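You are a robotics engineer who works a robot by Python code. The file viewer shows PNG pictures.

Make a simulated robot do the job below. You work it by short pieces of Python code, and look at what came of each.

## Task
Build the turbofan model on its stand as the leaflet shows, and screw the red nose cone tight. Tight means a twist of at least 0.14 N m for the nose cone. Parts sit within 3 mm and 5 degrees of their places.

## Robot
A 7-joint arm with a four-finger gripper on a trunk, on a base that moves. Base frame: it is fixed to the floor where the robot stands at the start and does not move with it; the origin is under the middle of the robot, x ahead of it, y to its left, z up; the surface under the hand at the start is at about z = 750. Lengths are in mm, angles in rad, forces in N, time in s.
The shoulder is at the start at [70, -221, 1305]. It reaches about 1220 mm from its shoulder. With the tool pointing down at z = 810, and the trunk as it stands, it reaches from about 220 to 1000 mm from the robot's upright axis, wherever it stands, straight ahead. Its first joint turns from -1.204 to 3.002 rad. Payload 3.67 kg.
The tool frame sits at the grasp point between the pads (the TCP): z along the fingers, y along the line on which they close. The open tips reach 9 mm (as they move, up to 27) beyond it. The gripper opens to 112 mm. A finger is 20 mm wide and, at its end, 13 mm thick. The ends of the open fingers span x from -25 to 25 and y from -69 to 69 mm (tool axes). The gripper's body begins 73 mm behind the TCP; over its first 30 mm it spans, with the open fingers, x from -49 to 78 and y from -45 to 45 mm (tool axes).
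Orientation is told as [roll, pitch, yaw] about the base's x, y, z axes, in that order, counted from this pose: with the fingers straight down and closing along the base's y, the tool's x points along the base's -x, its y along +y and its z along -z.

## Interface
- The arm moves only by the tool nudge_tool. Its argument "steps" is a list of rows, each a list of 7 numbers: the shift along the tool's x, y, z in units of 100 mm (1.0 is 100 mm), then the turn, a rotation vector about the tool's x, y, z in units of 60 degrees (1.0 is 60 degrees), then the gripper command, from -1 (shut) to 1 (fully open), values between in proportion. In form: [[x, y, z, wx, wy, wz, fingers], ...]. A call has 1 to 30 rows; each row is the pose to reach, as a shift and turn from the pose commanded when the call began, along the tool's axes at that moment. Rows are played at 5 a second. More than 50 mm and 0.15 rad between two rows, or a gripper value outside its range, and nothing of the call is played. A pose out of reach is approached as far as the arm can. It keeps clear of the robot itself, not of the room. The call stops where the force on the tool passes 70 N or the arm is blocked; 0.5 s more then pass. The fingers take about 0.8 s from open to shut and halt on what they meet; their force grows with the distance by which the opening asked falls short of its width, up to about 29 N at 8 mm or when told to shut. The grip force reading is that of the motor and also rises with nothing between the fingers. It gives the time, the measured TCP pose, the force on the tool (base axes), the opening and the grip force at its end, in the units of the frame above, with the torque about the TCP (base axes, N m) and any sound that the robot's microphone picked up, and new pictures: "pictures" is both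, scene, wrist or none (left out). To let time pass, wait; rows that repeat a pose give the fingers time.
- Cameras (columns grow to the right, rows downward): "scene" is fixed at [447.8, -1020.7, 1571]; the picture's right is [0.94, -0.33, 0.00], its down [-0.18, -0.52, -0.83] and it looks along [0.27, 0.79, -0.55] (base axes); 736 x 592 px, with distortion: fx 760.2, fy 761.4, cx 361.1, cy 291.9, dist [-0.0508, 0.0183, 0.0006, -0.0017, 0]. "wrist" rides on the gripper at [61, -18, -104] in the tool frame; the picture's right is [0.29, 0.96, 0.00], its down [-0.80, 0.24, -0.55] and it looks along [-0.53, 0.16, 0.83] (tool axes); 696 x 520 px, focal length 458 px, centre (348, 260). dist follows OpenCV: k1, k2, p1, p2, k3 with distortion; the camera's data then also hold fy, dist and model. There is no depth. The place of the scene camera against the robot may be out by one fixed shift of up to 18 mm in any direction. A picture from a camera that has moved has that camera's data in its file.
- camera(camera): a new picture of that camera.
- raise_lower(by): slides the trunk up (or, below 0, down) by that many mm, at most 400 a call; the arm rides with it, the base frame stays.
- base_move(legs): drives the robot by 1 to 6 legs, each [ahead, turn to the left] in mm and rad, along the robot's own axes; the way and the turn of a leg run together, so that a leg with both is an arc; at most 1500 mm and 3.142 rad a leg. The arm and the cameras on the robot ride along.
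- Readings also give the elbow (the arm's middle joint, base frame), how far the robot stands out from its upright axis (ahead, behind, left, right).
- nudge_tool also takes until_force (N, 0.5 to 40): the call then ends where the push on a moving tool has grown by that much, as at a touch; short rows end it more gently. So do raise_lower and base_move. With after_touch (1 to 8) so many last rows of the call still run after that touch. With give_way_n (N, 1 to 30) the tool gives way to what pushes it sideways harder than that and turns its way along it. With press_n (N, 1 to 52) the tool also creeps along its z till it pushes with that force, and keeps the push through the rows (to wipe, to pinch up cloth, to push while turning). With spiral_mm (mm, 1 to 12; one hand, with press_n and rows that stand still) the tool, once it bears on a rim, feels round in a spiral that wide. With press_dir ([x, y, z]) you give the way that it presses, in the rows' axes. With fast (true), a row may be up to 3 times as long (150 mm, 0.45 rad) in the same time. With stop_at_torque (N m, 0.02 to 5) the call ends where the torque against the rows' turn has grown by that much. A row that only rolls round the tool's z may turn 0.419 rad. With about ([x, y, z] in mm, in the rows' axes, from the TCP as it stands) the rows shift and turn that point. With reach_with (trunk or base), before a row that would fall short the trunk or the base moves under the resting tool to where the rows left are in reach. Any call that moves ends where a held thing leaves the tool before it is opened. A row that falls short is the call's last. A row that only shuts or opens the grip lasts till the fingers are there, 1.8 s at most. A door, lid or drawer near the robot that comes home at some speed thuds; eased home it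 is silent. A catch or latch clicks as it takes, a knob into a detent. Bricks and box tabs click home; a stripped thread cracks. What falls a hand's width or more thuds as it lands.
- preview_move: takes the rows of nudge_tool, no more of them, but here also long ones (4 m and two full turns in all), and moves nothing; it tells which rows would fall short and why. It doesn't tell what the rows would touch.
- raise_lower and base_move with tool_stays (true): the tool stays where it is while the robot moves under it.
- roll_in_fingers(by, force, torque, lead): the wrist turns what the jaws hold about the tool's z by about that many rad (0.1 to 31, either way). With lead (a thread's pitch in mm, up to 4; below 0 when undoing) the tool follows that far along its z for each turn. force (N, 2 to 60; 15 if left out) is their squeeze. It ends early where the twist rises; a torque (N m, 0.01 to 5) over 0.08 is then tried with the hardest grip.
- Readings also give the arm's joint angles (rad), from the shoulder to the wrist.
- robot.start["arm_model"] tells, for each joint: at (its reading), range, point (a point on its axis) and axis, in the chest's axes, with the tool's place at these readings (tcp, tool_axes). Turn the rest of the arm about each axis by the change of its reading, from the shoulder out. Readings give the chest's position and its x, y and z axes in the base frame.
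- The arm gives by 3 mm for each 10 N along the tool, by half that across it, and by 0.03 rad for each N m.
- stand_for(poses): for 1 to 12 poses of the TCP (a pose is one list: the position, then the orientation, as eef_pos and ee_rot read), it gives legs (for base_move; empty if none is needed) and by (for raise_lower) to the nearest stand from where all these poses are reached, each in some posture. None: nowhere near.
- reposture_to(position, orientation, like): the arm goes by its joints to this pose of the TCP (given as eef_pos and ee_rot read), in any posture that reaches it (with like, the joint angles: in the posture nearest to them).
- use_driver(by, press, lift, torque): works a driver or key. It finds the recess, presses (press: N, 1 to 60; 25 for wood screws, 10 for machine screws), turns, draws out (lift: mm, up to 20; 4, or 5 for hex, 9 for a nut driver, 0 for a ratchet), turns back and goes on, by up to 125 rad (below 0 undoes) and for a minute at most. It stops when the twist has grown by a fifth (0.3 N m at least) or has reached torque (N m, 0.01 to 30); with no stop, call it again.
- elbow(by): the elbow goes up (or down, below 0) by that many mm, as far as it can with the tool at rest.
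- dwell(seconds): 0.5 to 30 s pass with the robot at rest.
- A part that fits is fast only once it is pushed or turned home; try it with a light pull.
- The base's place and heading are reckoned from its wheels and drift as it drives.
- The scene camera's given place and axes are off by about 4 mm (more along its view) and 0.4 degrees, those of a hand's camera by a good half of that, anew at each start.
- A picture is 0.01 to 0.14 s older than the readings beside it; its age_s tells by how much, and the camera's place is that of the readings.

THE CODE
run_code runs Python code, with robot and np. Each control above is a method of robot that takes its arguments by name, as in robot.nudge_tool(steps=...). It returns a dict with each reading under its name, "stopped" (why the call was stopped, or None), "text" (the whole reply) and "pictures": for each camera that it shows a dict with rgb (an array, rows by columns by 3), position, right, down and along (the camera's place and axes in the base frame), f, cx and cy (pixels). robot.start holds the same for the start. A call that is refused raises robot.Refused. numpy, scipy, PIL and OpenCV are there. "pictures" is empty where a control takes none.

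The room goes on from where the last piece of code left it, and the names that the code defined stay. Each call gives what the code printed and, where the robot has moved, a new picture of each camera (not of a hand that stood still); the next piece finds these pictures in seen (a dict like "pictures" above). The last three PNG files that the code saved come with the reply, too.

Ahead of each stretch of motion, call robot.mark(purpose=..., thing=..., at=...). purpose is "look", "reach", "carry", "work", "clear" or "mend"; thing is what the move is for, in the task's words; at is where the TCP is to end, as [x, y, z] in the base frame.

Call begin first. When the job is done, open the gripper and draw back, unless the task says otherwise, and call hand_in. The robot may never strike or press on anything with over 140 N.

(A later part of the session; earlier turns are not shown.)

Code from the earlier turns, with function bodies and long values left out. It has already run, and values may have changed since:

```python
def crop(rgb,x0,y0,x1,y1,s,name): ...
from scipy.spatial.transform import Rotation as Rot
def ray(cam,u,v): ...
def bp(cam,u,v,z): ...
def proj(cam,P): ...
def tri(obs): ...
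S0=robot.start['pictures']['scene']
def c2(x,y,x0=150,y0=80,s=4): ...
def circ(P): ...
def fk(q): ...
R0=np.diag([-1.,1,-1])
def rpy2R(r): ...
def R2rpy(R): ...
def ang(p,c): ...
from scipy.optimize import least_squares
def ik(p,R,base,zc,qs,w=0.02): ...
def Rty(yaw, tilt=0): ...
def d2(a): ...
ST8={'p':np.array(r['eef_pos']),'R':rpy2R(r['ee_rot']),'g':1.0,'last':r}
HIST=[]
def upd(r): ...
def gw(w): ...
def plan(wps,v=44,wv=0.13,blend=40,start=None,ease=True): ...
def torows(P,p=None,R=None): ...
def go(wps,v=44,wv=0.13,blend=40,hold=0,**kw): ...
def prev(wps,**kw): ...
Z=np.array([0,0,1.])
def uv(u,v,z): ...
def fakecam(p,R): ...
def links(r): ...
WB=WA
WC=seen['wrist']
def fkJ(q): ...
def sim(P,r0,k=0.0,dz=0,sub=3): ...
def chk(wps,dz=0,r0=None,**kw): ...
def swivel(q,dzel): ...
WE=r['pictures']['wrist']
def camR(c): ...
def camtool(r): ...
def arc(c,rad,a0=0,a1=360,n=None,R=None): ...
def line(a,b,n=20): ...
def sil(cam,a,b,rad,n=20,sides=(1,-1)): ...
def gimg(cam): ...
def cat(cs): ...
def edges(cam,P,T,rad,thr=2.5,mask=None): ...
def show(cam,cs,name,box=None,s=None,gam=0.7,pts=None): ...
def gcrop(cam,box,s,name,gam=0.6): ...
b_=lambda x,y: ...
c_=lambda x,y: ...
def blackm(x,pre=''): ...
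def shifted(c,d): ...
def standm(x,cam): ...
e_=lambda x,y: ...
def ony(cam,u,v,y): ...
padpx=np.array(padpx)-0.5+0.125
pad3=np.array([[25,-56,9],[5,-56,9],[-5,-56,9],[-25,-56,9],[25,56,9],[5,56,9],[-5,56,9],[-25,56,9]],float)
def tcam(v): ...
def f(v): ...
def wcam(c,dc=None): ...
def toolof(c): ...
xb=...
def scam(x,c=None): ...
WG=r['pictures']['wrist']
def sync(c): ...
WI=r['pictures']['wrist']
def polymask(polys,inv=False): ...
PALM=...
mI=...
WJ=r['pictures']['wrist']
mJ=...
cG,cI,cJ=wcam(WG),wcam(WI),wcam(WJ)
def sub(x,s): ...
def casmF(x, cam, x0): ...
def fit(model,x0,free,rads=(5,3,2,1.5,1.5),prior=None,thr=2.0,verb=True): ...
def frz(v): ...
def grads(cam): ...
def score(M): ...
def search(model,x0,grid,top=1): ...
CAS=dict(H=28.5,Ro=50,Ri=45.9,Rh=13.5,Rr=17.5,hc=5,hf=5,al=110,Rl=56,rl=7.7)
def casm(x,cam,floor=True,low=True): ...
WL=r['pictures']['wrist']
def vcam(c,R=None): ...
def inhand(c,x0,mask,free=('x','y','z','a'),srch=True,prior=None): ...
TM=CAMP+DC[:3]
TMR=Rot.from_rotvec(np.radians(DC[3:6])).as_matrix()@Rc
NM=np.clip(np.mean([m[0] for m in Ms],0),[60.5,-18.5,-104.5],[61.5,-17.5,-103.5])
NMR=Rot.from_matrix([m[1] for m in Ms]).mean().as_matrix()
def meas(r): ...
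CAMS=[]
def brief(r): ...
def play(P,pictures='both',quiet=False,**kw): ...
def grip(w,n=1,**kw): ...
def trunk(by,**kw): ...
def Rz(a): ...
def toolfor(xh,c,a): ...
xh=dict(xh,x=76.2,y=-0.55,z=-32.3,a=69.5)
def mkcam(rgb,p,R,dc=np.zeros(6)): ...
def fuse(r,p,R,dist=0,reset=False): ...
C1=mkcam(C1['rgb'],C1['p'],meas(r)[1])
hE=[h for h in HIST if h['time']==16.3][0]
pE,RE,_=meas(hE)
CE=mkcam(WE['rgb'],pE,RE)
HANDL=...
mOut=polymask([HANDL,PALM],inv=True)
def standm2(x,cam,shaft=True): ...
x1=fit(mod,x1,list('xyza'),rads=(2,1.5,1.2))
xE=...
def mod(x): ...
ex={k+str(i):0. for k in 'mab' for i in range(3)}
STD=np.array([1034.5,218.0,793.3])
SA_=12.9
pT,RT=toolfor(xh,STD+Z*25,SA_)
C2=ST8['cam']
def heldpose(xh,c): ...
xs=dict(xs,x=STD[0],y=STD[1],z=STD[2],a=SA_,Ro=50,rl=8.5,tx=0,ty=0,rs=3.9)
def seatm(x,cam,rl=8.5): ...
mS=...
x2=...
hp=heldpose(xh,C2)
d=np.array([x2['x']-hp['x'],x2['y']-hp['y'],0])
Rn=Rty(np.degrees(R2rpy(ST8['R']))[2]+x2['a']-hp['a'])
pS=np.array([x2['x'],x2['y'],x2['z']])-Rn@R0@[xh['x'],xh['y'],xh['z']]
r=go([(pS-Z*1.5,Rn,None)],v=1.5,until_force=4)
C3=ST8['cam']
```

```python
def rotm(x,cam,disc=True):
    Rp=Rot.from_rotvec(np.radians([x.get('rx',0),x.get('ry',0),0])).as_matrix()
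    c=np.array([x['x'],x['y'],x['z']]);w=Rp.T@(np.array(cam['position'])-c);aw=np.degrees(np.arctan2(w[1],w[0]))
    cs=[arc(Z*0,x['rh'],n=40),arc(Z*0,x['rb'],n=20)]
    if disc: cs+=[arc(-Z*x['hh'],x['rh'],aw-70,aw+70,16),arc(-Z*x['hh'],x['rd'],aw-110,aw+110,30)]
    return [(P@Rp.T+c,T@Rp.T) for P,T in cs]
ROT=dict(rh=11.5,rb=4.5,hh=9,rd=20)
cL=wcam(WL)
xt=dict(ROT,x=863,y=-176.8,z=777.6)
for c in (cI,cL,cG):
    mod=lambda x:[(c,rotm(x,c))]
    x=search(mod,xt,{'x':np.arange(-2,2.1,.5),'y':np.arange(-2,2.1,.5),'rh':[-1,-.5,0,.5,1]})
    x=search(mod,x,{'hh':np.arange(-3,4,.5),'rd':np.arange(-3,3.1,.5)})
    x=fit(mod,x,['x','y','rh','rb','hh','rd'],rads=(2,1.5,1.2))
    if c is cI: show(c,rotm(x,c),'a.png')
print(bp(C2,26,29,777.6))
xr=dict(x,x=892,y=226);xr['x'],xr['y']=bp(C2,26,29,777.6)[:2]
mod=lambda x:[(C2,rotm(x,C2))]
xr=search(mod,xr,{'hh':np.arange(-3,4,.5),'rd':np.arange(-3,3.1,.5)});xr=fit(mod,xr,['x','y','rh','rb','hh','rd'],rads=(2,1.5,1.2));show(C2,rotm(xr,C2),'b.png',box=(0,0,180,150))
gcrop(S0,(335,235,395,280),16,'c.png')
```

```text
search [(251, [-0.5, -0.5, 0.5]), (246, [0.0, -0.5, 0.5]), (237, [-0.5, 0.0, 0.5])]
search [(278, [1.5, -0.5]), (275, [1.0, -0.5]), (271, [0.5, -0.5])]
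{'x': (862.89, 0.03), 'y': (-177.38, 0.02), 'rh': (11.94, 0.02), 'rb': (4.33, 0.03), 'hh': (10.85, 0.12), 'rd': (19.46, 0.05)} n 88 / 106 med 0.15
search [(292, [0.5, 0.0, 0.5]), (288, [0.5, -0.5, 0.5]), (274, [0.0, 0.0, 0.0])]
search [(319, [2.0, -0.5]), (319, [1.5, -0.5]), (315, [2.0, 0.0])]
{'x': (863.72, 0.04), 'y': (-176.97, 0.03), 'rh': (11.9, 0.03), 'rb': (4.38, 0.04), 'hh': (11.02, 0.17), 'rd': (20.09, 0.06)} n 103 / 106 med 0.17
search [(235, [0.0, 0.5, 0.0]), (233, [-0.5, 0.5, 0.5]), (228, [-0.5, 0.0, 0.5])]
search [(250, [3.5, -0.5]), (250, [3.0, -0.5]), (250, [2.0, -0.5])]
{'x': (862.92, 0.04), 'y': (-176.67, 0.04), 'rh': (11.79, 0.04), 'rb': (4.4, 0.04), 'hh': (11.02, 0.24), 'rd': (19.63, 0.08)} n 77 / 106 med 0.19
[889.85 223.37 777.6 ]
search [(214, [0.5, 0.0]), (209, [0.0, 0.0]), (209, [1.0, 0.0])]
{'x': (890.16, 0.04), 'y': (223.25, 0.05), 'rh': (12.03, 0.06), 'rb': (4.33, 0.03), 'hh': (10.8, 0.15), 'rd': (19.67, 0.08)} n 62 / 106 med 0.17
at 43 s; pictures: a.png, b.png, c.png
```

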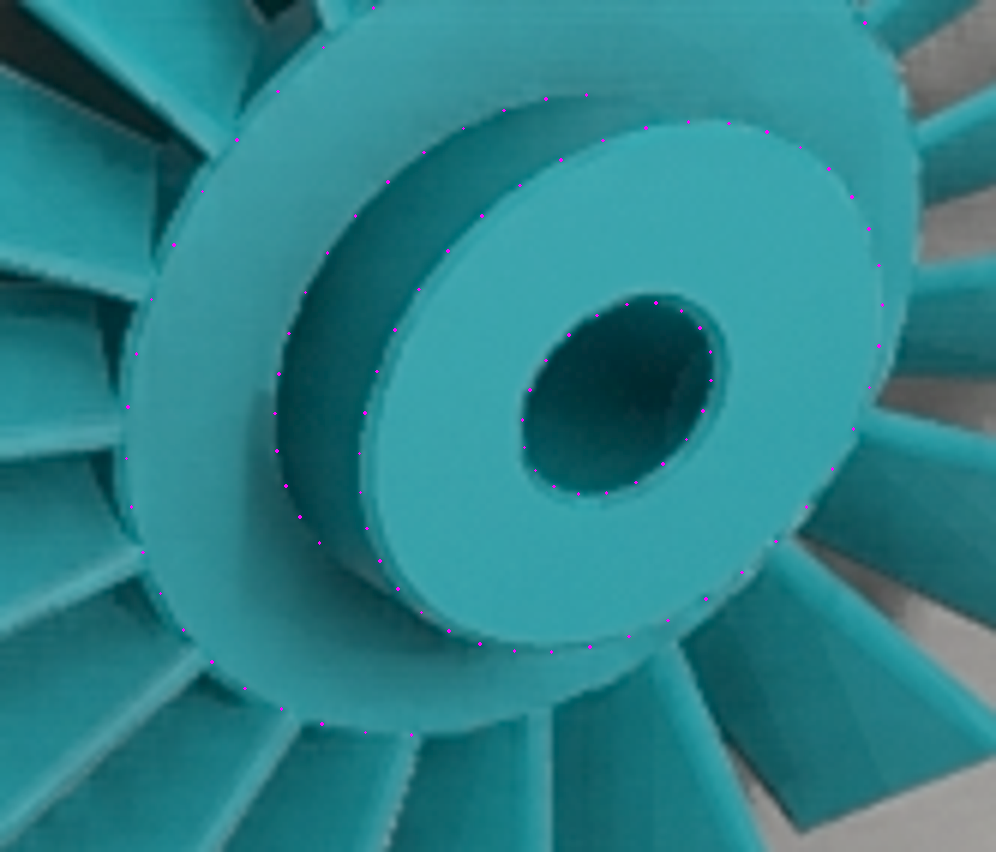

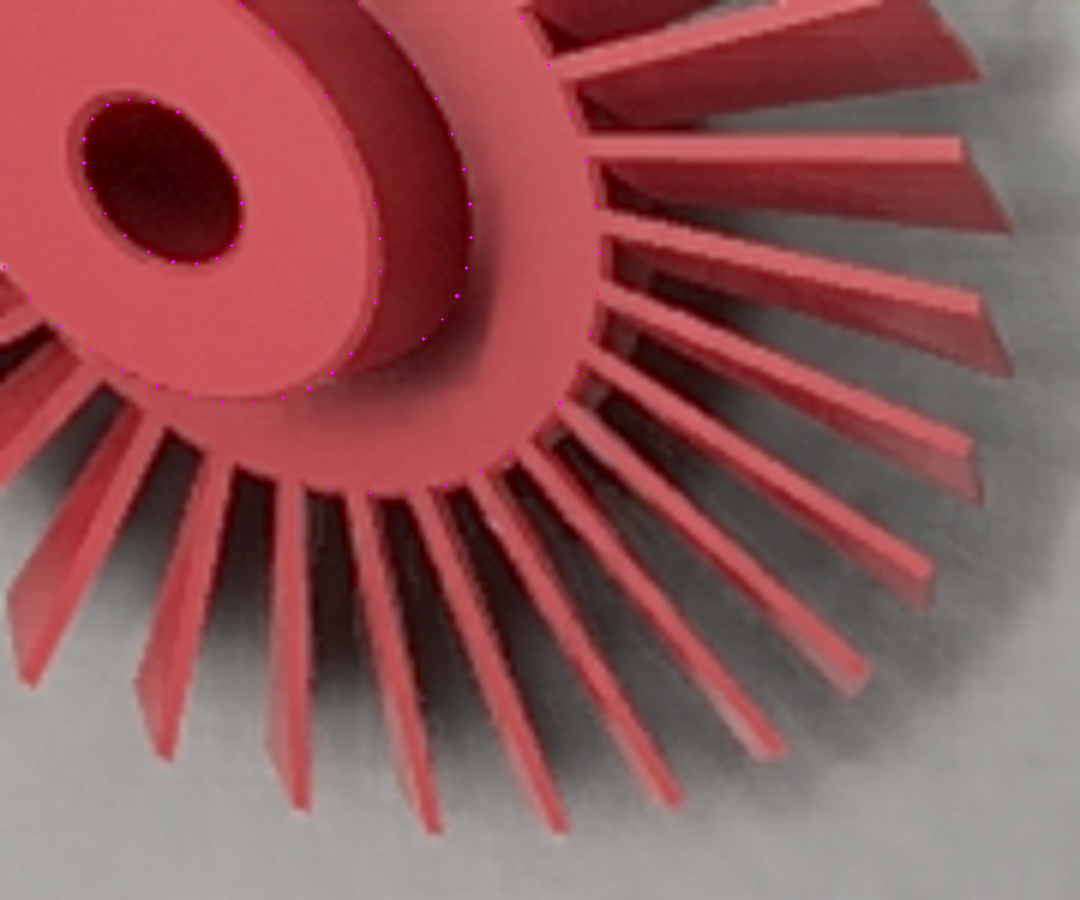

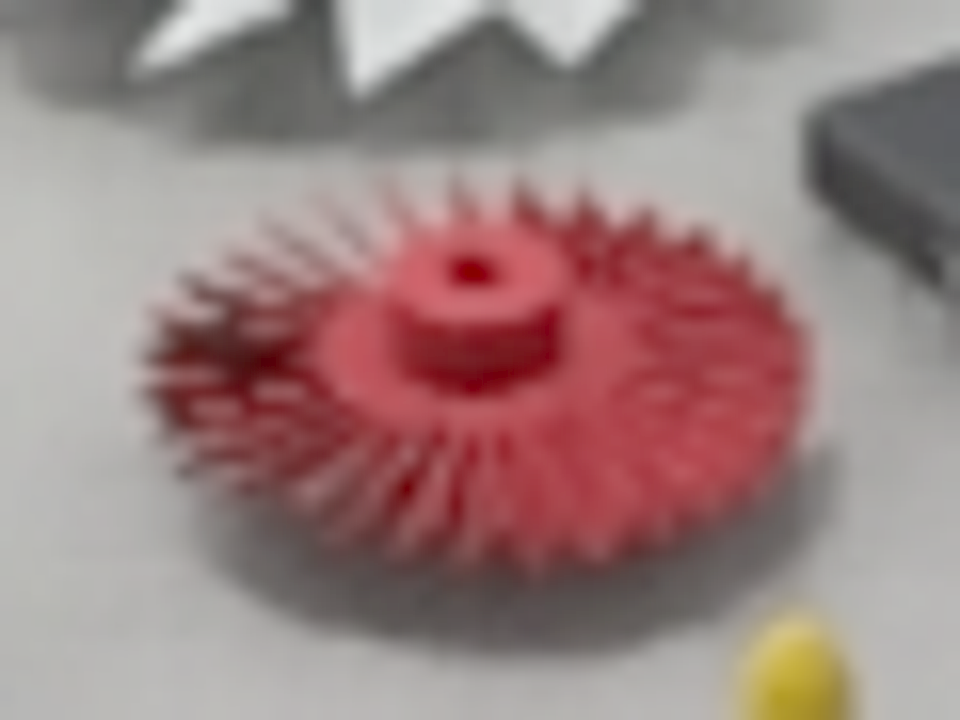

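```python
SHAFT=np.array([1034.7,218.4,0]);ZS=792.4
ROT=dict(rh=11.9,rb=4.38,hh=10.9,rd=19.8)
CORN=np.array([25,0,26.5])
def tcpfor(G,R,loc=CORN): return np.array(G,float)-R@loc
Rr=Rty(13,43);Gr=np.array([890.2,223.3,777.6-9])
out=ST8['R'][:,0]
wp=[(ST8['p']+out*22+Z*25,None,gw(44)),(tcpfor(Gr,Rr)+Z*45,Rr,gw(48))]
o=chk(wp+[(tcpfor(Gr,Rr),Rr,None),(tcpfor(Gr,Rr)+Z*290,Rr,None),(tcpfor(SHAFT+Z*1065,Rr),Rr,None),(tcpfor(SHAFT+Z*812,Rr),Rr,None)])
print(np.array([np.r_[x[1],x[0]] for x in o])[::3].round(2))
```

```text
30 rows; max elbow 1427.0 u,v 649 -427 | end 1286.0 763 -404 q [ 2.07  0.77  0.69  2.09 -2.42 -0.97  1.87] margins [0.43 1.04 1.58 0.11 0.31 0.82 0.62] err 0.0
[[ 870.5  -134.84 1247.55    1.91    0.65    0.99    1.76   -1.36   -1.16    2.38]
 [ 861.48 -138.21 1277.09    1.98    0.64    0.92    1.93   -1.59   -1.15    2.32]
 [ 852.24 -147.75 1297.84    2.04    0.65    0.84    2.1    -1.89   -1.14    2.26]
 [ 844.65 -161.91 1308.15    2.08    0.67    0.74    2.27   -2.22   -1.16    2.2 ]
 [ 851.46 -166.57 1285.89    2.04    0.68    0.65    2.35   -2.55   -1.19    2.17]
 [ 808.38 -203.94 1356.26    2.25    0.73    0.7     2.4    -2.32   -1.16    2.03]
 [ 746.46 -247.1  1419.05    2.49    0.77    0.77    2.39   -2.     -1.14    1.81]
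 [ 741.99 -260.99 1414.08    2.5     0.8     0.76    2.19   -1.9    -1.07    1.57]
 [ 777.   -244.4  1378.05    2.37    0.79    0.72    2.1    -2.04   -0.99    1.6 ]
 [ 822.18 -218.46 1315.08    2.16    0.78    0.69    2.11   -2.32   -0.97    1.8 ]]
at 43 s; pictures: none, as the robot has not moved
```

```python
robot.mark(purpose="clear",thing="first grey casing",at=wp[0][0].tolist())
r=grip(36,pictures='none')
robot.mark(purpose="reach",thing="red rotor",at=tcpfor(Gr,Rr).tolist())
P=plan([(ST8['p']+out*16+Z*8,None,gw(36))],v=10,ease=False)
P+=plan([(P[-1][0]+out*20+Z*22,None,gw(48)),(tcpfor(Gr,Rr)+Z*30,Rr,gw(48))],v=32,wv=0.13,start=P[-1])
r=play(P);C4=ST8['cam']
xr=dict(ROT,x=890.2,y=223.3,z=777.6);show(C4,rotm(xr,C4),'a.png',box=(150,0,550,300),s=3)
gcrop(r['pictures']['scene'],(330,150,480,290),7,'c.png')
```

```text
t 44.2 p [992.83 282.28 824.19] rpy [ -0.    -0.01 -56.46] inn [-0.43  0.16  0.4 ] [-0.1  -0.06 -0.1 ] F [0.2, 0.0, -0.4] T [-0.03, 0.01, -0.01] w 35.7 ff 0.0 elb [867.7, -139.3, 1235.4] q [1.887, 0.661, 0.974, 1.749, -1.379, -1.147, 2.36] sh 1124.3
   > mean force: [-0.44, 0.26, 1.05]
t 47.9 p [890.6  223.16 834.83] rpy [  0.02 -43.01  12.95] inn [ 0.52 -0.5  -0.52] [ 0.17 -0.07 -0.27] F [-0.5, 0.8, -0.4] T [0.0, -0.02, 0.0] w 47.4 ff 0.2 elb [846.1, -168.1, 1299.5] q [2.072, 0.686, 0.656, 2.363, -2.519, -1.185, 2.155] sh 1124.4
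at 48 s; pictures: scene, wrist, a.png, c.png
```

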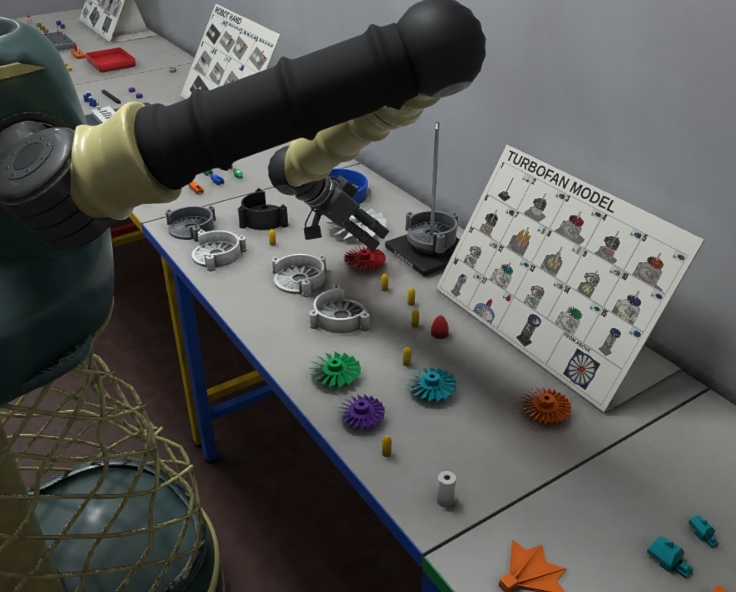

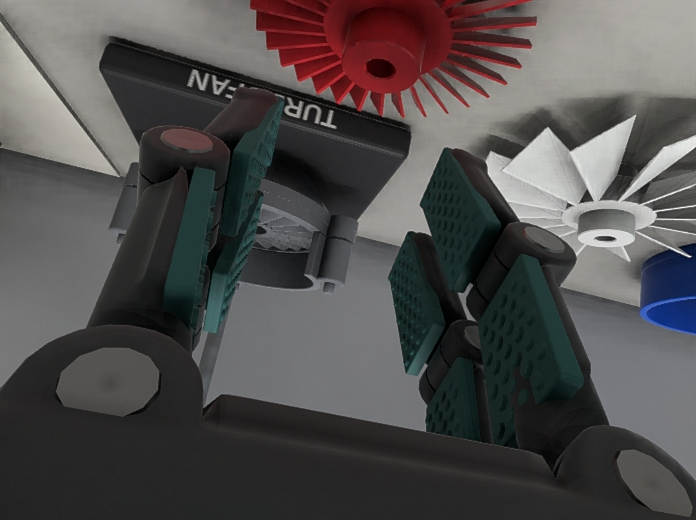

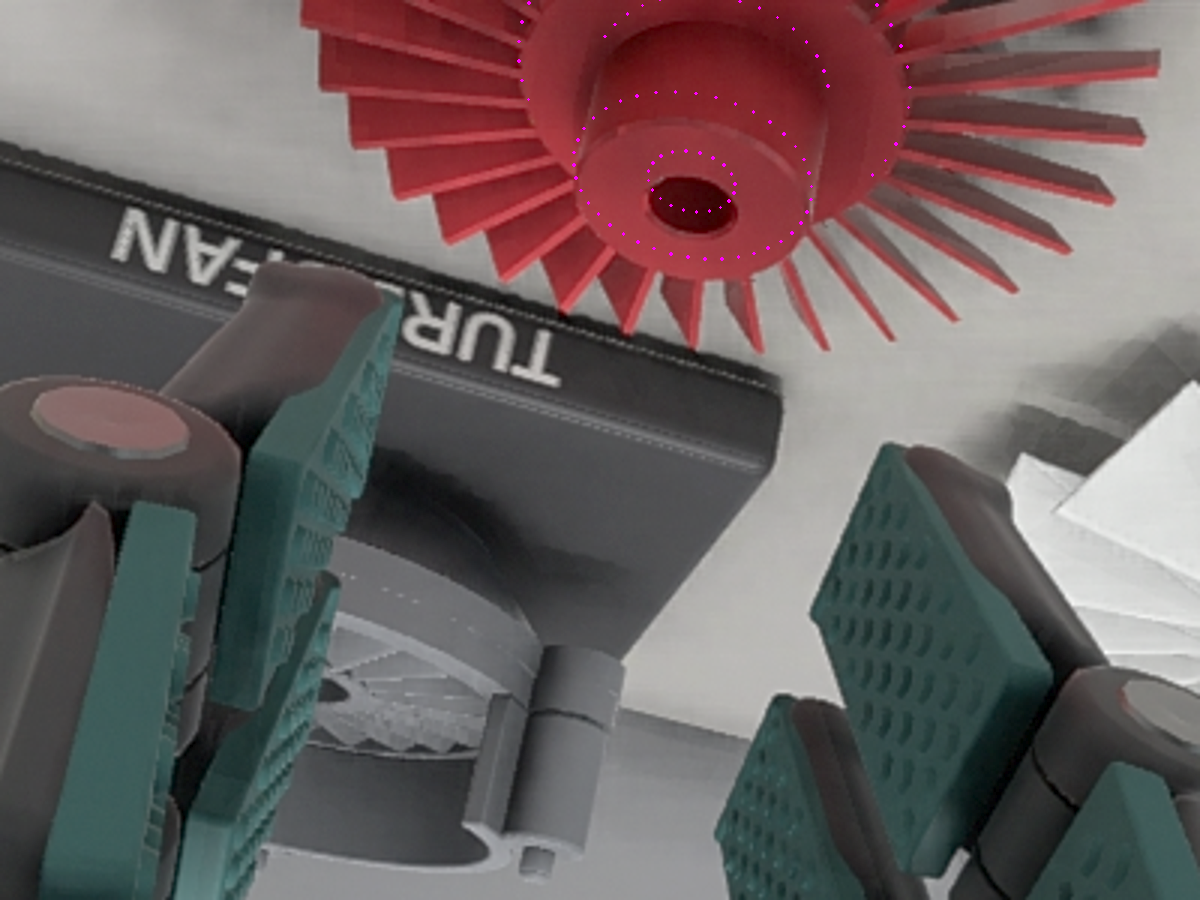

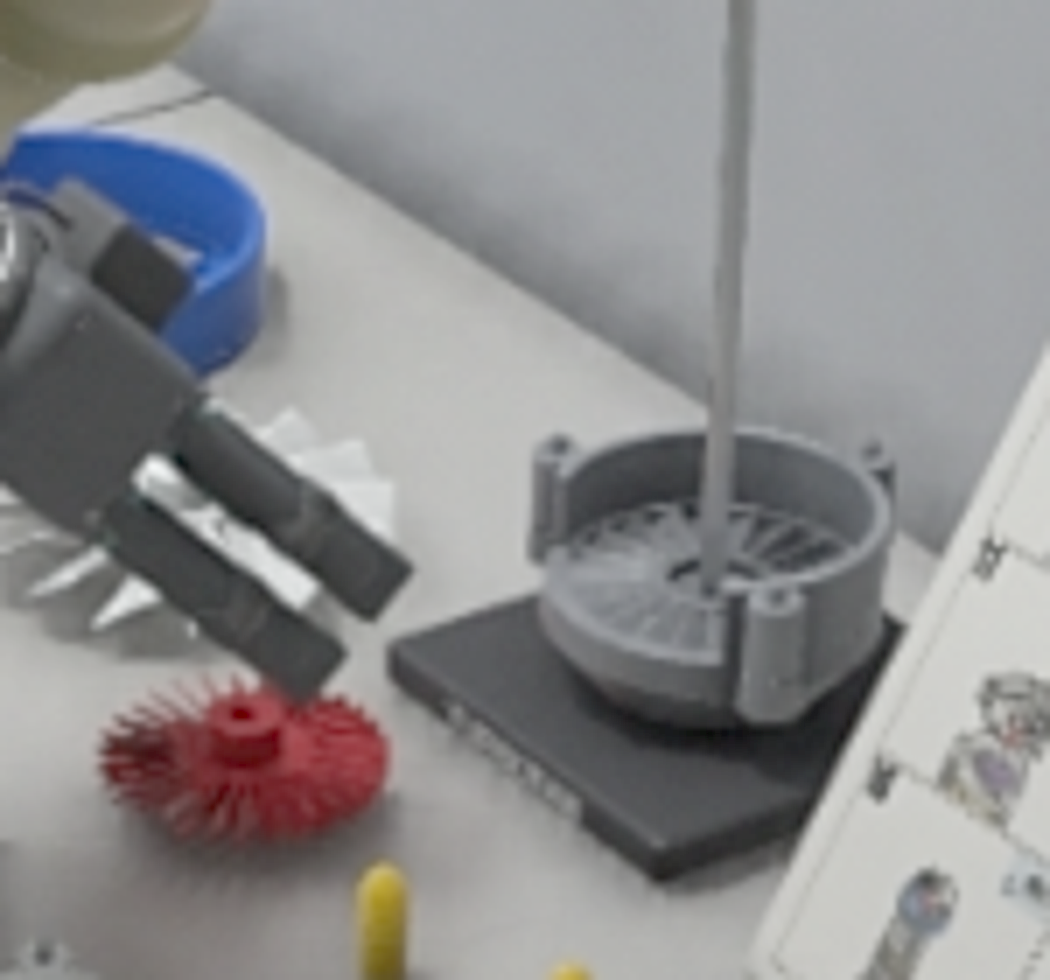

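```python
def hubfit(c,x0,rng_=6,free=('x','y'),mask=None,verb=True,disc=True):
    mod=lambda x:[(c,rotm(x,c,disc))+(() if mask is None else (mask,))]
    x=search(mod,x0,{'x':np.arange(-rng_,rng_+.1,.75),'y':np.arange(-rng_,rng_+.1,.75)})
    return fit(mod,x,list(free),rads=(2.5,1.5,1.2),verb=verb)
def camof(W):
    h=[h for h in HIST if 'wrist' in h['pictures'] and h['pictures']['wrist'] is W][0];p,R,_=meas(h);return mkcam(W['rgb'],p,R)
CG,CI,CJ,CL=[camof(w) for w in (WG,WI,WJ,WL)]
OBS={}
for n,c in (('C2',C2),('C4',C4)):
    x=hubfit(c,xr,free='xyz');OBS[('red',n)]=(c,np.array([x['x'],x['y'],x['z']]))
for n,c in (('CG',CG),('CI',CI),('CL',CL)):
    x=hubfit(c,dict(ROT,x=863,y=-177,z=777.6),3,free='xyz');OBS[('teal',n)]=(c,np.array([x['x'],x['y'],x['z']]))
print(tri([(c,*proj(c,P)[0]) for (o,n),(c,P) in OBS.items() if o=='red']))
print(tri([(c,*proj(c,P)[0]) for (o,n),(c,P) in OBS.items() if o=='teal']))
xc=dict(CAS,x=1034.7,y=218.4,z=792.4,a=13)
m4=polymask([[(268,170),(380,200),(380,310),(235,300),(262,230)],[(100,150),(135,150),(125,260),(100,260)]])
mod=lambda x:[(C4,casm(x,C4),m4)]
x=search(mod,xc,{'x':np.arange(-3,3.1,1),'y':np.arange(-3,3.1,1),'z':np.arange(-4,4.1,1)});x=fit(mod,x,list('xyza'),rads=(2,1.5,1.2));show(C4,casm(x,C4),'a.png')
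```

```text
search [(212, [0.0, 0.0]), (199, [-0.8, 0.0]), (190, [0.0, 0.8])]
{'x': (890.19, 0.14), 'y': (223.27, 0.27), 'z': (777.57, 0.49)} n 64 / 106 med 0.27
search [(224, [3.0, 1.5]), (202, [2.2, 1.5]), (181, [3.0, 2.2])]
{'x': (891.04, 0.26), 'y': (224.07, 0.09), 'z': (779.38, 0.23)} n 84 / 106 med 0.28
search [(239, [-0.8, 0.8]), (228, [-1.5, 0.8]), (213, [-0.8, 0.0])]
{'x': (862.6, 0.19), 'y': (-176.31, 0.08), 'z': (776.14, 0.53)} n 78 / 106 med 0.25
search [(278, [-0.8, 0.8]), (256, [-0.8, 1.5]), (242, [0.0, 0.8])]
{'x': (862.0, 0.12), 'y': (-176.3, 0.06), 'z': (778.48, 0.25)} n 85 / 106 med 0.2
search [(317, [0.0, 0.8]), (262, [0.0, 1.5]), (258, [-0.8, 0.8])]
{'x': (863.1, 0.15), 'y': (-176.29, 0.06), 'z': (777.4, 0.34)} n 100 / 106 med 0.17
(array([890.84, 224.16, 779.42]), [0.1692649211873659, 0.16926492118745887])
(array([ 860.82, -177.  ,  781.27]), [0.23482665411893772, 0.2852745267509216, 0.40437440465436486])
search [(312, [0.0, 0.0, 2.0]), (308, [3.0, 0.0, 1.0]), (304, [1.0, 0.0, 2.0])]
{'x': (1036.41, 0.4), 'y': (218.15, 0.16), 'z': (794.07, 0.1), 'a': (12.69, 0.3)} n 97 / 288 med 0.31
at 48 s; pictures: a.png
```

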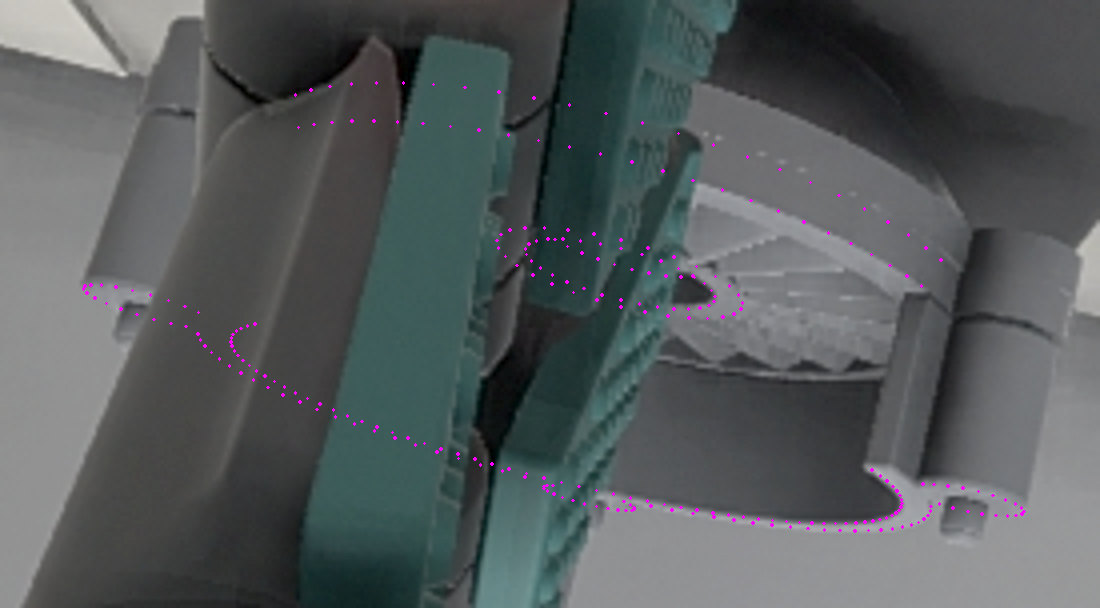

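```python
OB=[]
def addob(o,c,x,sr,dz=0): OB.append((o,c,camR(c).T@(np.array([x['x'],x['y'],x['z']+dz])-c['position']),sr))
for (o,n),(c,P) in OBS.items(): addob(o,c,dict(zip('xyz',P)),0.008)
addob('stand',C4,x,0.004);addob('stand',C1,x1,0.004);addob('stand',CE,xE,0.004);addob('stand',C2,x2,0.03)
CB=camof(WB)
hC=HIST[1];pC,RC_,_=meas(hC);Rt=camR(WC)@NMR.T;CC=mkcam(WC['rgb'],(pC+WC['position']-Rt@NM)/2,Rot.from_matrix([RC_,Rt]).mean().as_matrix())
BLK=dict(H=43.5,Ro=50,Ri=46,Rh=13.5,Rr=0,hc=12,hf=5,al=110,Rl=56,rl=7.7,Rf=45.5,Rp=31.1,rp=7.2)
for c in (CB,CC):
    mod=lambda x:[(c,blackm(x))]
    y=dict(xb,Ri=46);y=search(mod,y,{'x':np.arange(-3,3.1,.75),'y':np.arange(-3,3.1,.75)})
    y['z']=y['zt'];mod=lambda x:[(c,blackm(dict(x,zt=x['z'],zf=x['z']-31.7)))]
    y=fit(mod,y,list('xyza'),rads=(2,1.5,1.2),thr=1.5);addob('black',c,y,0.004)
y=fit(lambda x:[(CG,casm(x,CG))],dict(CAS,x=862.4,y=-324.4,z=748.6,a=5.9),list('xyza'),rads=(3,2,1.5,1.2),thr=1.2);addob('g1',CG,y,0.004,28.8)
for c,m in((CI,mI),(CJ,mJ)):
    mod=lambda x:[(c,casm(x,c),m)]
    y=search(mod,dict(CAS,x=851.3,y=-321.8,z=748.5,a=5.4),{'x':np.arange(-2,2.1,.5),'y':np.arange(-2,2.1,.5),'z':[-1,0,1]});y=fit(mod,y,list('xyza'),rads=(2,1.5,1.2),thr=1.2);addob('g2',c,y,0.006,28.8)
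def BA(OB,extra=None):
    objs=sorted({o for o,*_ in OB});cams=list({id(c):c for _,c,*_ in OB}.values());ci={id(c):i for i,c in enumerate(cams)}
    P0=np.array([np.mean([c['position']+camR(c)@v for o2,c,v,_ in OB if o2==o],0) for o in objs])
    def f(v):
        dc=v[:6];P=P0+v[6:6+3*len(objs)].reshape(-1,3);E=v[6+3*len(objs):].reshape(-1,6);res=[dc[:3]/2,dc[3:]/0.25,(E[:,:3]/0.55).ravel(),(E[:,3:]/0.06).ravel()]
        cs=[mkcam(None,c['p']+e[:3],Rot.from_rotvec(np.radians(e[3:])).as_matrix()@c['R'],dc) for c,e in zip(cams,E)]
        for o,c,w,sr in OB:
            k=cs[ci[id(c)]];u=camR(k).T@(P[objs.index(o)]-k['position']);res+=[(u[:2]/u[2]-w[:2]/w[2])*458/0.35,[(u[2]/w[2]-1)/sr]]
        t=mkcam(None,np.zeros(3),np.eye(3),dc);Q=pad3.copy();Q[:,2]+=-0.5
        e=(proj(t,Q)-padpx);res.append(e.ravel()/1.5)
        D=dict(zip(objs,P))
        if extra: res.append(extra(D))
        return np.concatenate(res)
    s=least_squares(f,np.zeros(6+3*len(objs)+6*len(cams)));sd=np.sqrt(np.diag(np.linalg.inv(s.jac.T@s.jac)))
    print('chi2',(s.fun**2).sum().round(1),'dof',len(s.fun)-len(s.x),'mount',s.x[:6],'+-',sd[:6])
    for i,o in enumerate(objs): print(o,P0[i]+s.x[6+3*i:9+3*i],sd[6+3*i:9+3*i])
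    print(s.x[6+3*len(objs):].reshape(-1,6));return s.x[:6]
dc=BA(OB,lambda D:np.array([D['red'][2]-D['teal'][2],D['g1'][2]-D['g2'][2]])/0.1)
```

```text
search [(582, [0.0, 0.0]), (577, [0.0, -0.8]), (576, [0.8, 0.0])]
{'x': (744.5, 0.18), 'y': (480.07, 0.05), 'z': (793.68, 0.36), 'a': (-162.65, 0.1)} n 182 / 192 med 0.19
search [(507, [2.2, 1.5]), (492, [1.5, 0.8]), (491, [2.2, 0.8])]
{'x': (747.26, 0.2), 'y': (481.62, 0.06), 'z': (792.24, 0.21), 'a': (-162.84, 0.09)} n 167 / 192 med 0.28
{'x': (861.61, 0.04), 'y': (-324.35, 0.05), 'z': (748.5, 0.1), 'a': (5.88, 0.06)} n 303 / 309 med 0.25
search [(440, [-1.0, 1.0, 1.0]), (430, [-1.0, 0.5, 1.0]), (426, [-0.5, 0.0, 0.0])]
{'x': (850.5, 0.09), 'y': (-320.99, 0.07), 'z': (749.42, 0.1), 'a': (5.5, 0.09)} n 160 / 308 med 0.29
search [(296, [0.0, 0.0, -1.0]), (293, [-0.5, 0.5, 0.0]), (286, [-0.5, 1.0, 0.0])]
{'x': (851.82, 0.11), 'y': (-322.46, 0.14), 'z': (746.59, 0.19), 'a': (5.45, 0.07)} n 102 / 309 med 0.27
chi2 22.0 dof 42 mount [ 0.42 -0.68 -0.42 -0.27 -0.17 -0.05] +- [0.33 0.39 0.31 0.11 0.12 0.14]
black [745.9  481.77 793.5 ] [0.77 0.61 0.84]
g1 [ 862.31 -324.29  777.8 ] [0.49 0.55 0.64]
g2 [ 851.29 -321.7   777.79] [0.45 0.57 0.64]
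red [890.82 224.02 778.82] [0.55 0.46 0.45]
stand [1035.08  218.5   794.19] [0.53 0.48 0.53]
teal [ 862.38 -176.3   778.81] [0.45 0.39 0.46]
[[ 0.09  0.22  0.3   0.   -0.01 -0.01]
 [-0.17 -0.12 -0.67 -0.    0.02  0.01]
 [ 0.14  0.23  0.09  0.01 -0.   -0.  ]
 [ 0.32 -0.11 -0.38  0.01 -0.   -0.01]
 [-0.52  0.02 -0.14 -0.    0.01  0.01]
 [ 0.27 -0.15  0.12 -0.01 -0.02  0.  ]
 [-0.2   0.05 -0.02  0.    0.01 -0.  ]
 [ 0.46  0.18  0.09  0.01 -0.03  0.01]
 [-0.46 -0.18 -0.09 -0.    0.01 -0.01]
 [ 0.05 -0.14  0.72 -0.01 -0.   -0.  ]]
at 48 s; pictures: none, as the robot has not moved
```

```python
TM=TM+dc[:3];TMR=Rot.from_rotvec(np.radians(dc[3:])).as_matrix()@TMR
def vcam(c,R=None):
    return mkcam(c['rgb'],np.zeros(3),R0 if R is None else R)
def recam(c): return mkcam(c['rgb'],c['p'],c['R'])
ST8['p']=ST8['p']+[-0.17,-0.12,-0.6]
SHAFT=np.array([1035.0,218.5,0]);ZS=794.0
Gr=np.array([890.8,224.0,778.8-9])
r=go([(tcpfor(Gr,Rr),Rr,gw(40))],v=5,until_force=3);C5=ST8['cam']
xr=dict(ROT,x=890.8,y=224,z=778.8)
m5=polymask([[(285,60),(470,90),(440,150),(400,230),(270,200)]])
x=hubfit(C5,xr,2,free='xyz',mask=m5);print('hub top in tool',C5['R'].T@(np.array([x['x'],x['y'],x['z']])-C5['p']),'wanted',CORN+C5['R'].T@(Z*9))
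show(C5,rotm(x,C5),'a.png',box=(200,20,520,280),s=4)
gcrop(r['pictures']['scene'],(320,200,420,290),10,'c.png')
```

```text
t 49.8 p [891.36 224.14 806.25] rpy [ -0.   -43.05  13.02] inn [1.14 0.29 0.05] [ 0.08 -0.41  0.14] F [1.1, 0.2, 0.6] T [-0.04, -0.02, -0.03] w 40.5 ff 0.1 elb [855.4, -157.2, 1278.5] q [2.014, 0.672, 0.648, 2.342, -2.58, -1.196, 2.185] sh 1124.4
search [(224, [0.2, 0.2]), (202, [1.0, 0.2]), (194, [1.0, 1.0])]
{'x': (890.46, 0.24), 'y': (223.91, 0.11), 'z': (779.19, 0.16)} n 77 / 106 med 0.3
hub top in tool [19.27 -0.01 19.02] wanted [18.81 -0.   19.96]
at 50 s; pictures: scene, wrist, a.png, c.png
```

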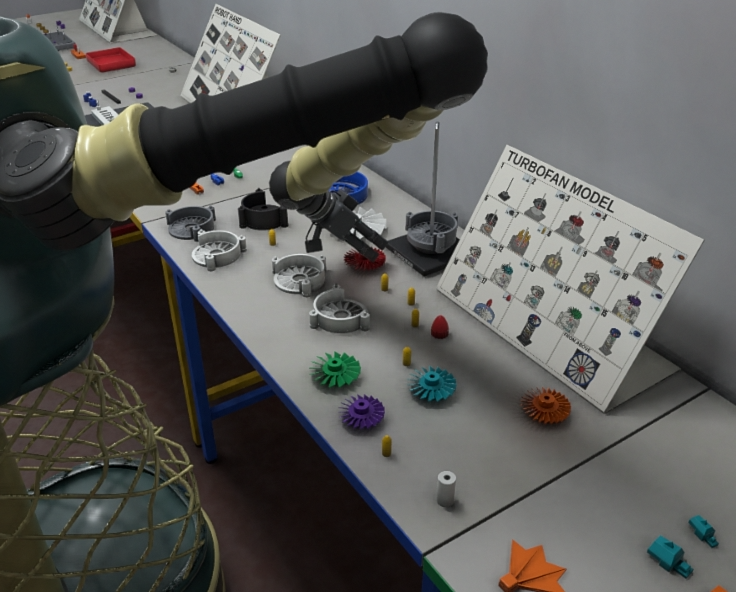

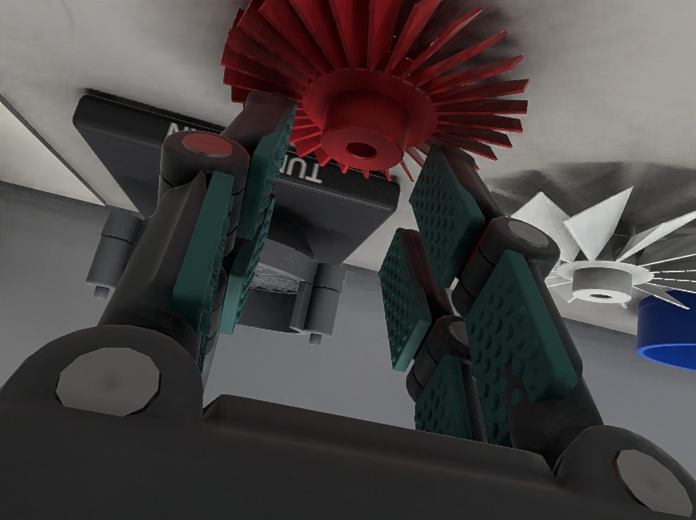

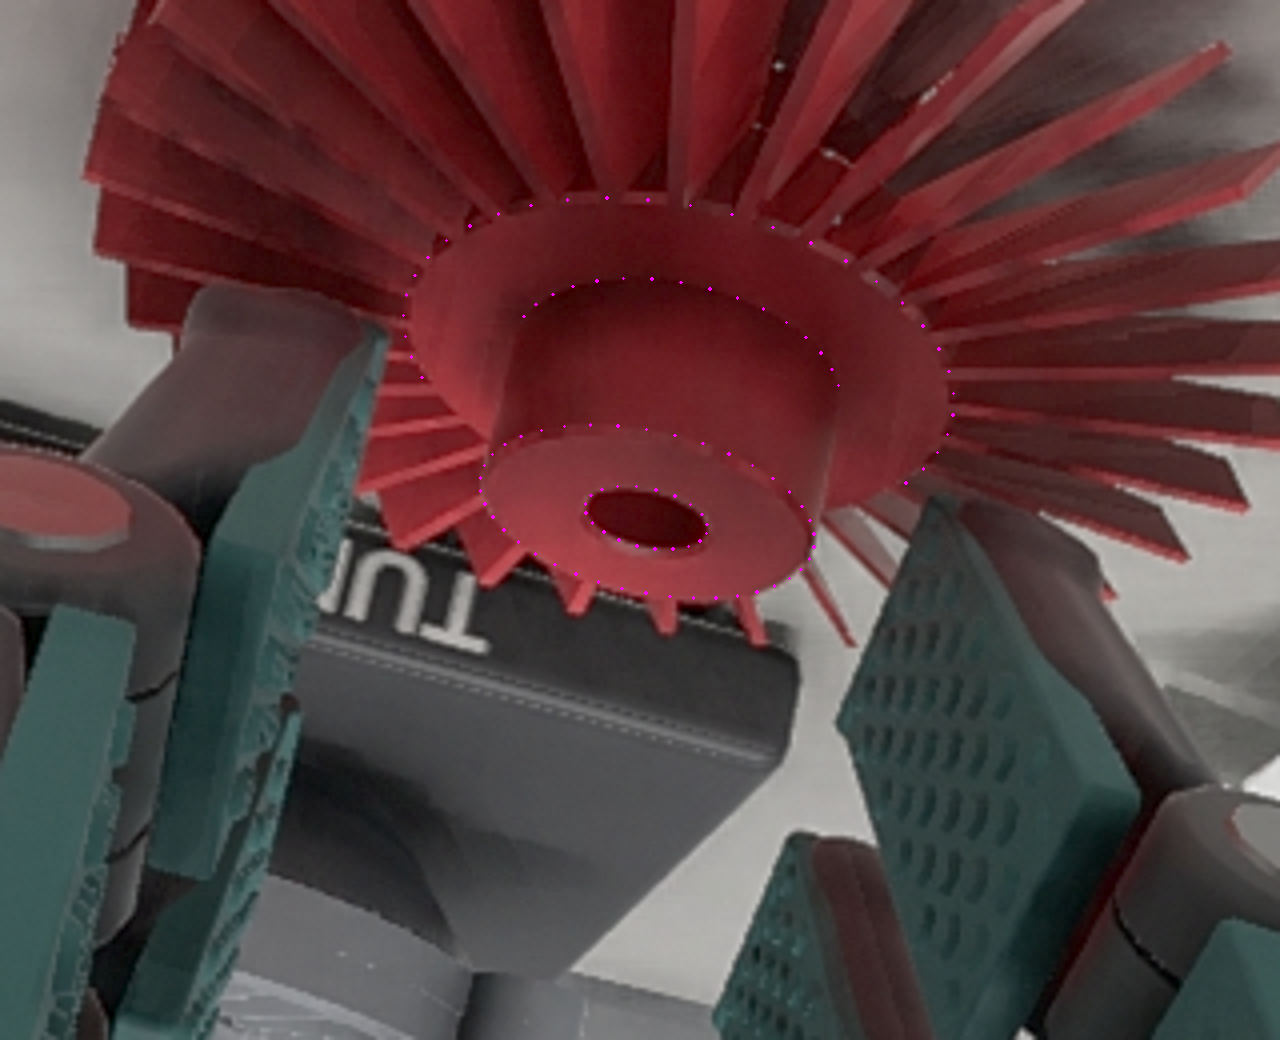

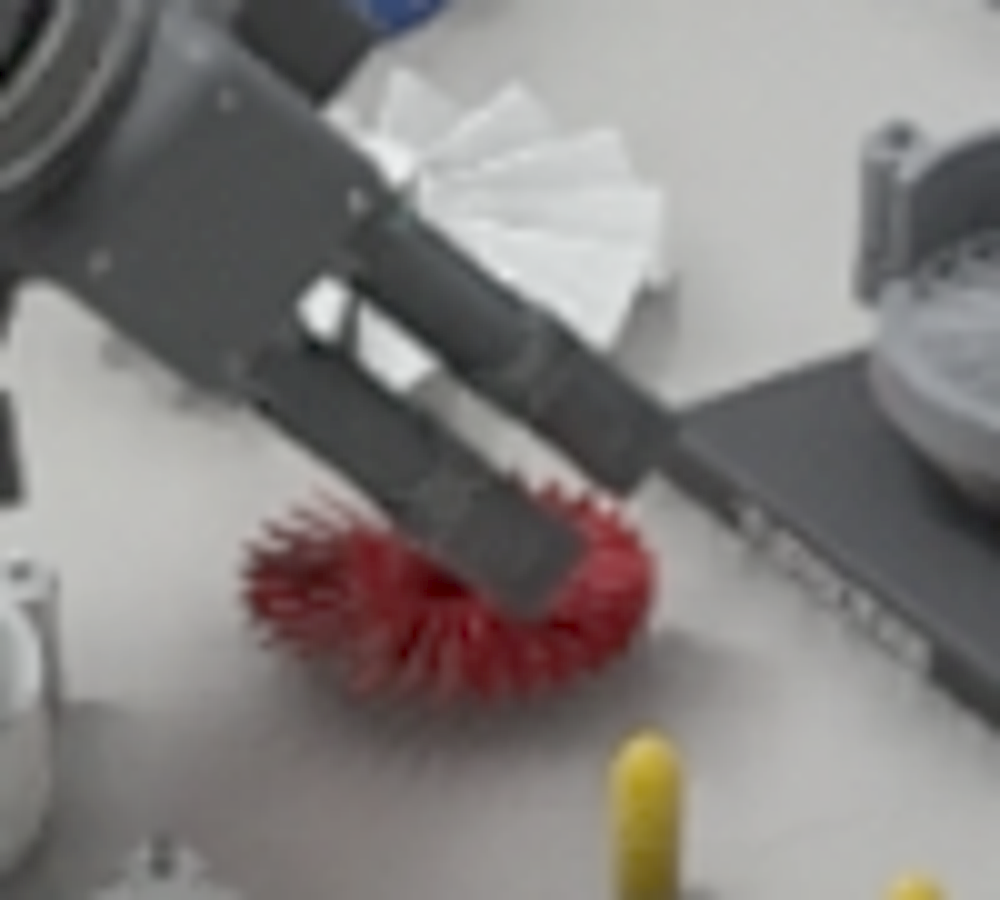

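```python
r=grip(None);C6=ST8['cam']
robot.mark(purpose="carry",thing="red rotor",at=tcpfor(SHAFT+Z*814,Rr).tolist())
r=go([(ST8['p']+Z*25,None,None)],v=10);C7=ST8['cam']
m6=polymask([[(310,50),(450,75),(420,130),(395,175),(385,200),(300,180)]])
def rotinhand(c,tilt,x0=None,free=('x','y','z'),mask=m6,dims=ROT,sr=2):
    R=Rty(0,tilt);cv=vcam(c,R)
    if x0 is None: P=R@CORN+Z*9;x0=dict(dims,x=P[0],y=P[1],z=P[2],rx=0,ry=0)
    x=hubfit(cv,x0,sr,free='xyz',mask=mask,verb=len(free)==3)
    if len(free)>3: x=fit(lambda x:[(cv,rotm(x,cv),mask)],x,list(free),rads=(1.5,1.2))
    return x,cv
for c in (C5,C6,C7): xh,cv=rotinhand(c,43,free=('x','y','z','rx','ry'))
show(cv,rotm(xh,cv),'a.png',box=(200,0,540,260),s=4)
```

```text
t 50.6 p [891.45 224.13 806.49] rpy [ -0.01 -43.1   13.03] inn [ 0.31 -0.05  0.88] [ 0.06 -0.36  0.07] F [0.5, 1.4, -0.6] T [-0.01, 0.0, 0.01] w 24.1 ff 28.7 elb [852.8, -159.9, 1276.4] q [2.014, 0.674, 0.648, 2.344, -2.578, -1.196, 2.185] sh 1124.4
   > mean force: [0.18, 0.2, 0.41]
t 51.7 p [891.69 224.19 831.48] rpy [ -0.01 -43.11  13.04] inn [ 0.91  0.23 -0.06] [ 0.   -0.12  0.03] F [0.5, 0.3, -0.4] T [0.0, 0.02, 0.03] w 24.1 ff 28.9 elb [847.0, -168.4, 1295.9] q [2.065, 0.684, 0.656, 2.36, -2.529, -1.187, 2.155] sh 1124.4
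search [(224, [np.float64(-0.5), np.float64(0.2)]), (217, [np.float64(0.2), np.float64(0.2)]), (184, [np.float64(0.2), np.float64(-0.5)])]
{'x': (-1.57, 0.28), 'y': (-0.05, 0.06), 'z': (-26.72, 0.17), 'rx': (-0.02, 0.29), 'ry': (-0.18, 0.23)} n 73 / 106 med 0.27
search [(184, [np.float64(-1.2), np.float64(-0.5)]), (178, [np.float64(-0.5), np.float64(-0.5)]), (178, [np.float64(-0.5), np.float64(0.2)])]
{'x': (-0.91, 0.28), 'y': (-0.2, 0.06), 'z': (-27.43, 0.17), 'rx': (-0.1, 0.29), 'ry': (-0.12, 0.22)} n 74 / 106 med 0.29
search [(184, [np.float64(-1.2), np.float64(0.2)]), (183, [np.float64(-0.5), np.float64(0.2)]), (180, [np.float64(-0.5), np.float64(-0.5)])]
{'x': (-0.91, 0.31), 'y': (-0.17, 0.07), 'z': (-27.44, 0.19), 'rx': (-0.03, 0.29), 'ry': (-0.12, 0.26)} n 70 / 106 med 0.31
at 52 s; pictures: scene, wrist, a.png
```

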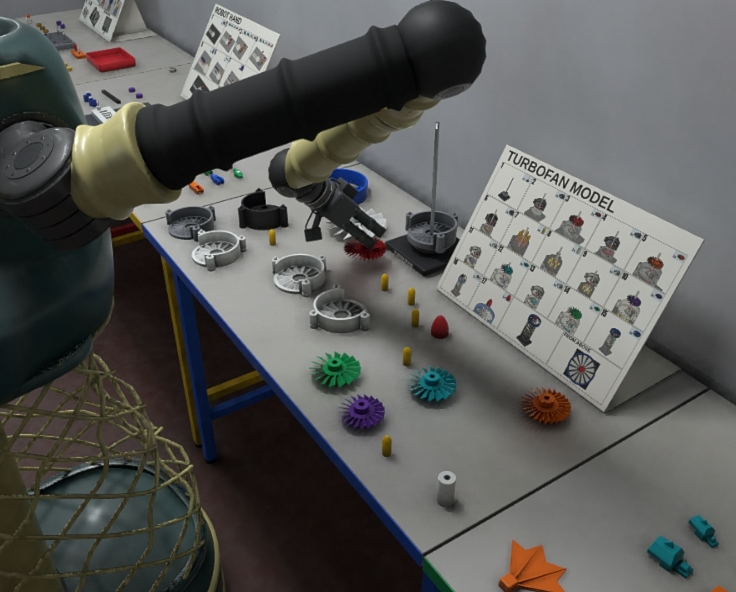

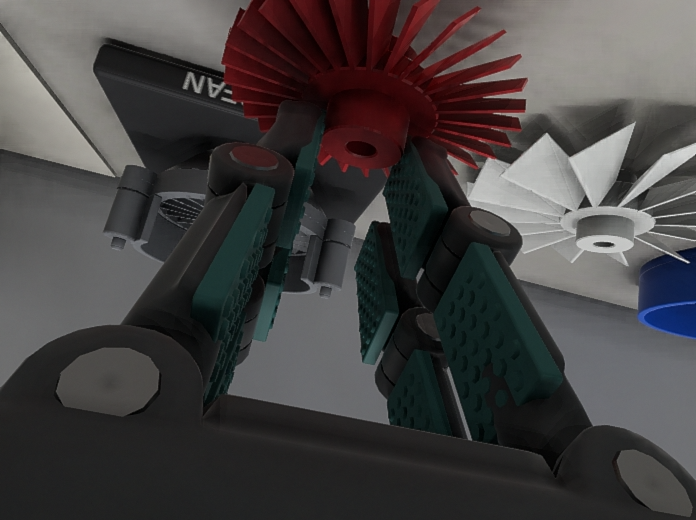

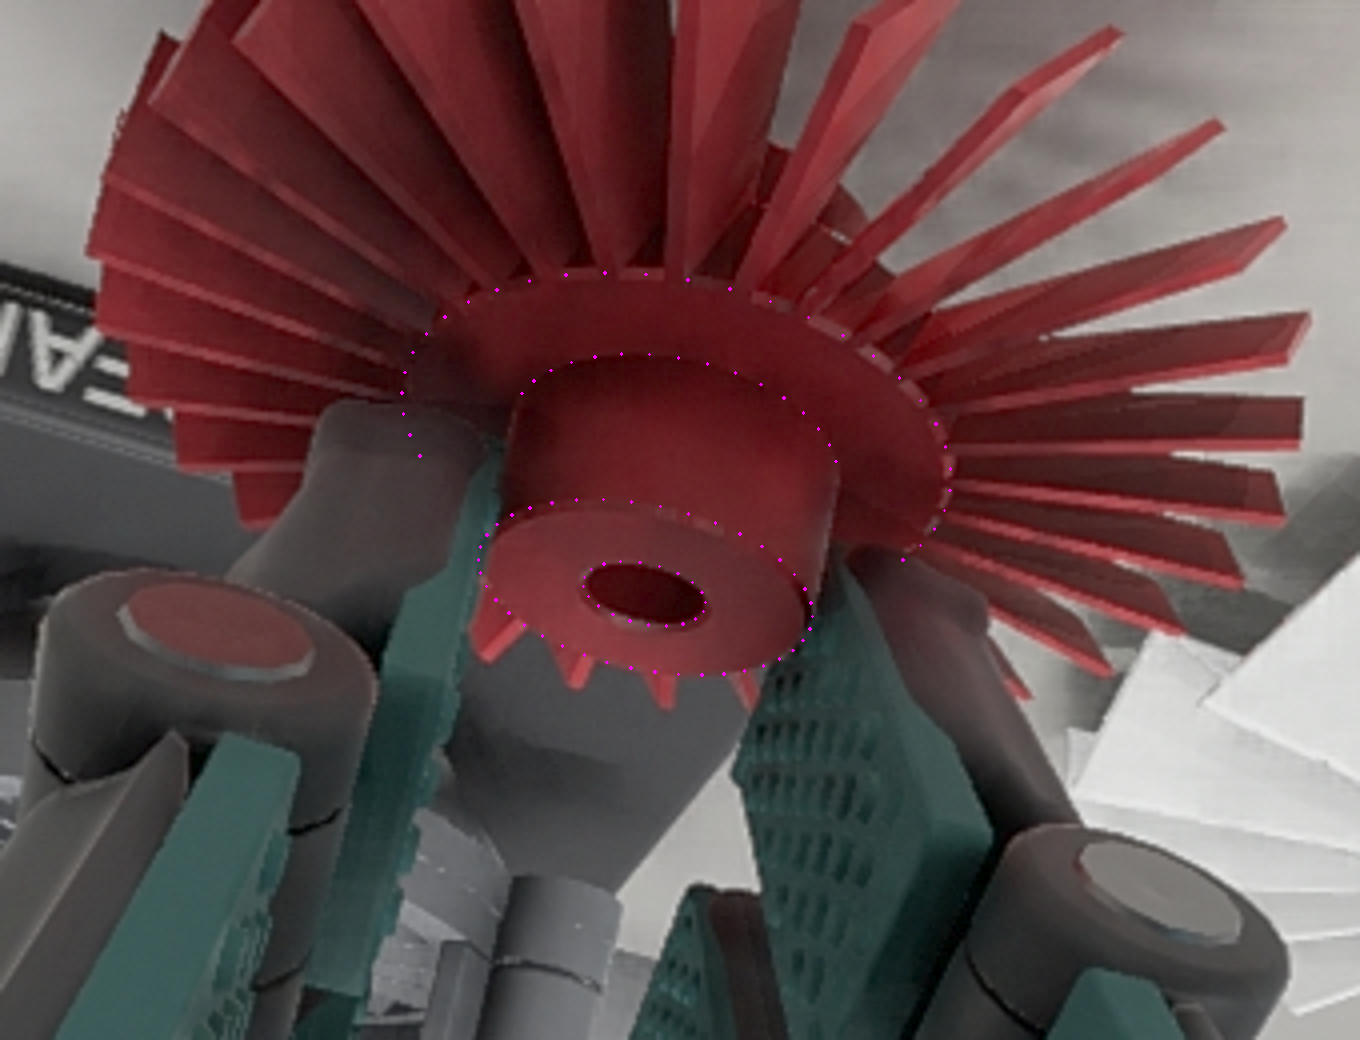

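```python
HR=np.array([-1.0,-0.18,-27.35])
def tcph(hub,yaw,H): return np.array(hub,float)-Rz(yaw)@H
pP=tcph(SHAFT-62*d2(13)+Z*1030,13,HR)
print(proj(mkcam(None,pP,Rr),[SHAFT+Z*1037,SHAFT+Z*1025]))
r=go([(pP,Rr,None)],v=32);C8=ST8['cam']
show(C8,sil(C8,SHAFT+Z*1000,SHAFT+Z*1037,3.9)+[arc(SHAFT+Z*1037,3.9,n=12)],'a.png',box=(260,110,420,290),s=6)
gcrop(r['pictures']['scene'],(380,70,480,170),10,'c.png')
```

```text
[[321.08 229.7 ]
 [327.12 202.55]]
t 54.0 p [ 975.89  205.16 1057.62] rpy [ -0.   -43.03  13.01] inn [0.86 0.48 0.62] [ 0.05 -0.24  0.05] F [0.3, -0.8, -1.4] T [-0.04, 0.0, 0.01] w 24.1 ff 28.8 elb [742.3, -262.2, 1410.5] q [2.498, 0.801, 0.679, 2.236, -2.004, -1.026, 1.655] sh 1123.7
at 54 s; pictures: scene, wrist, a.png, c.png
```

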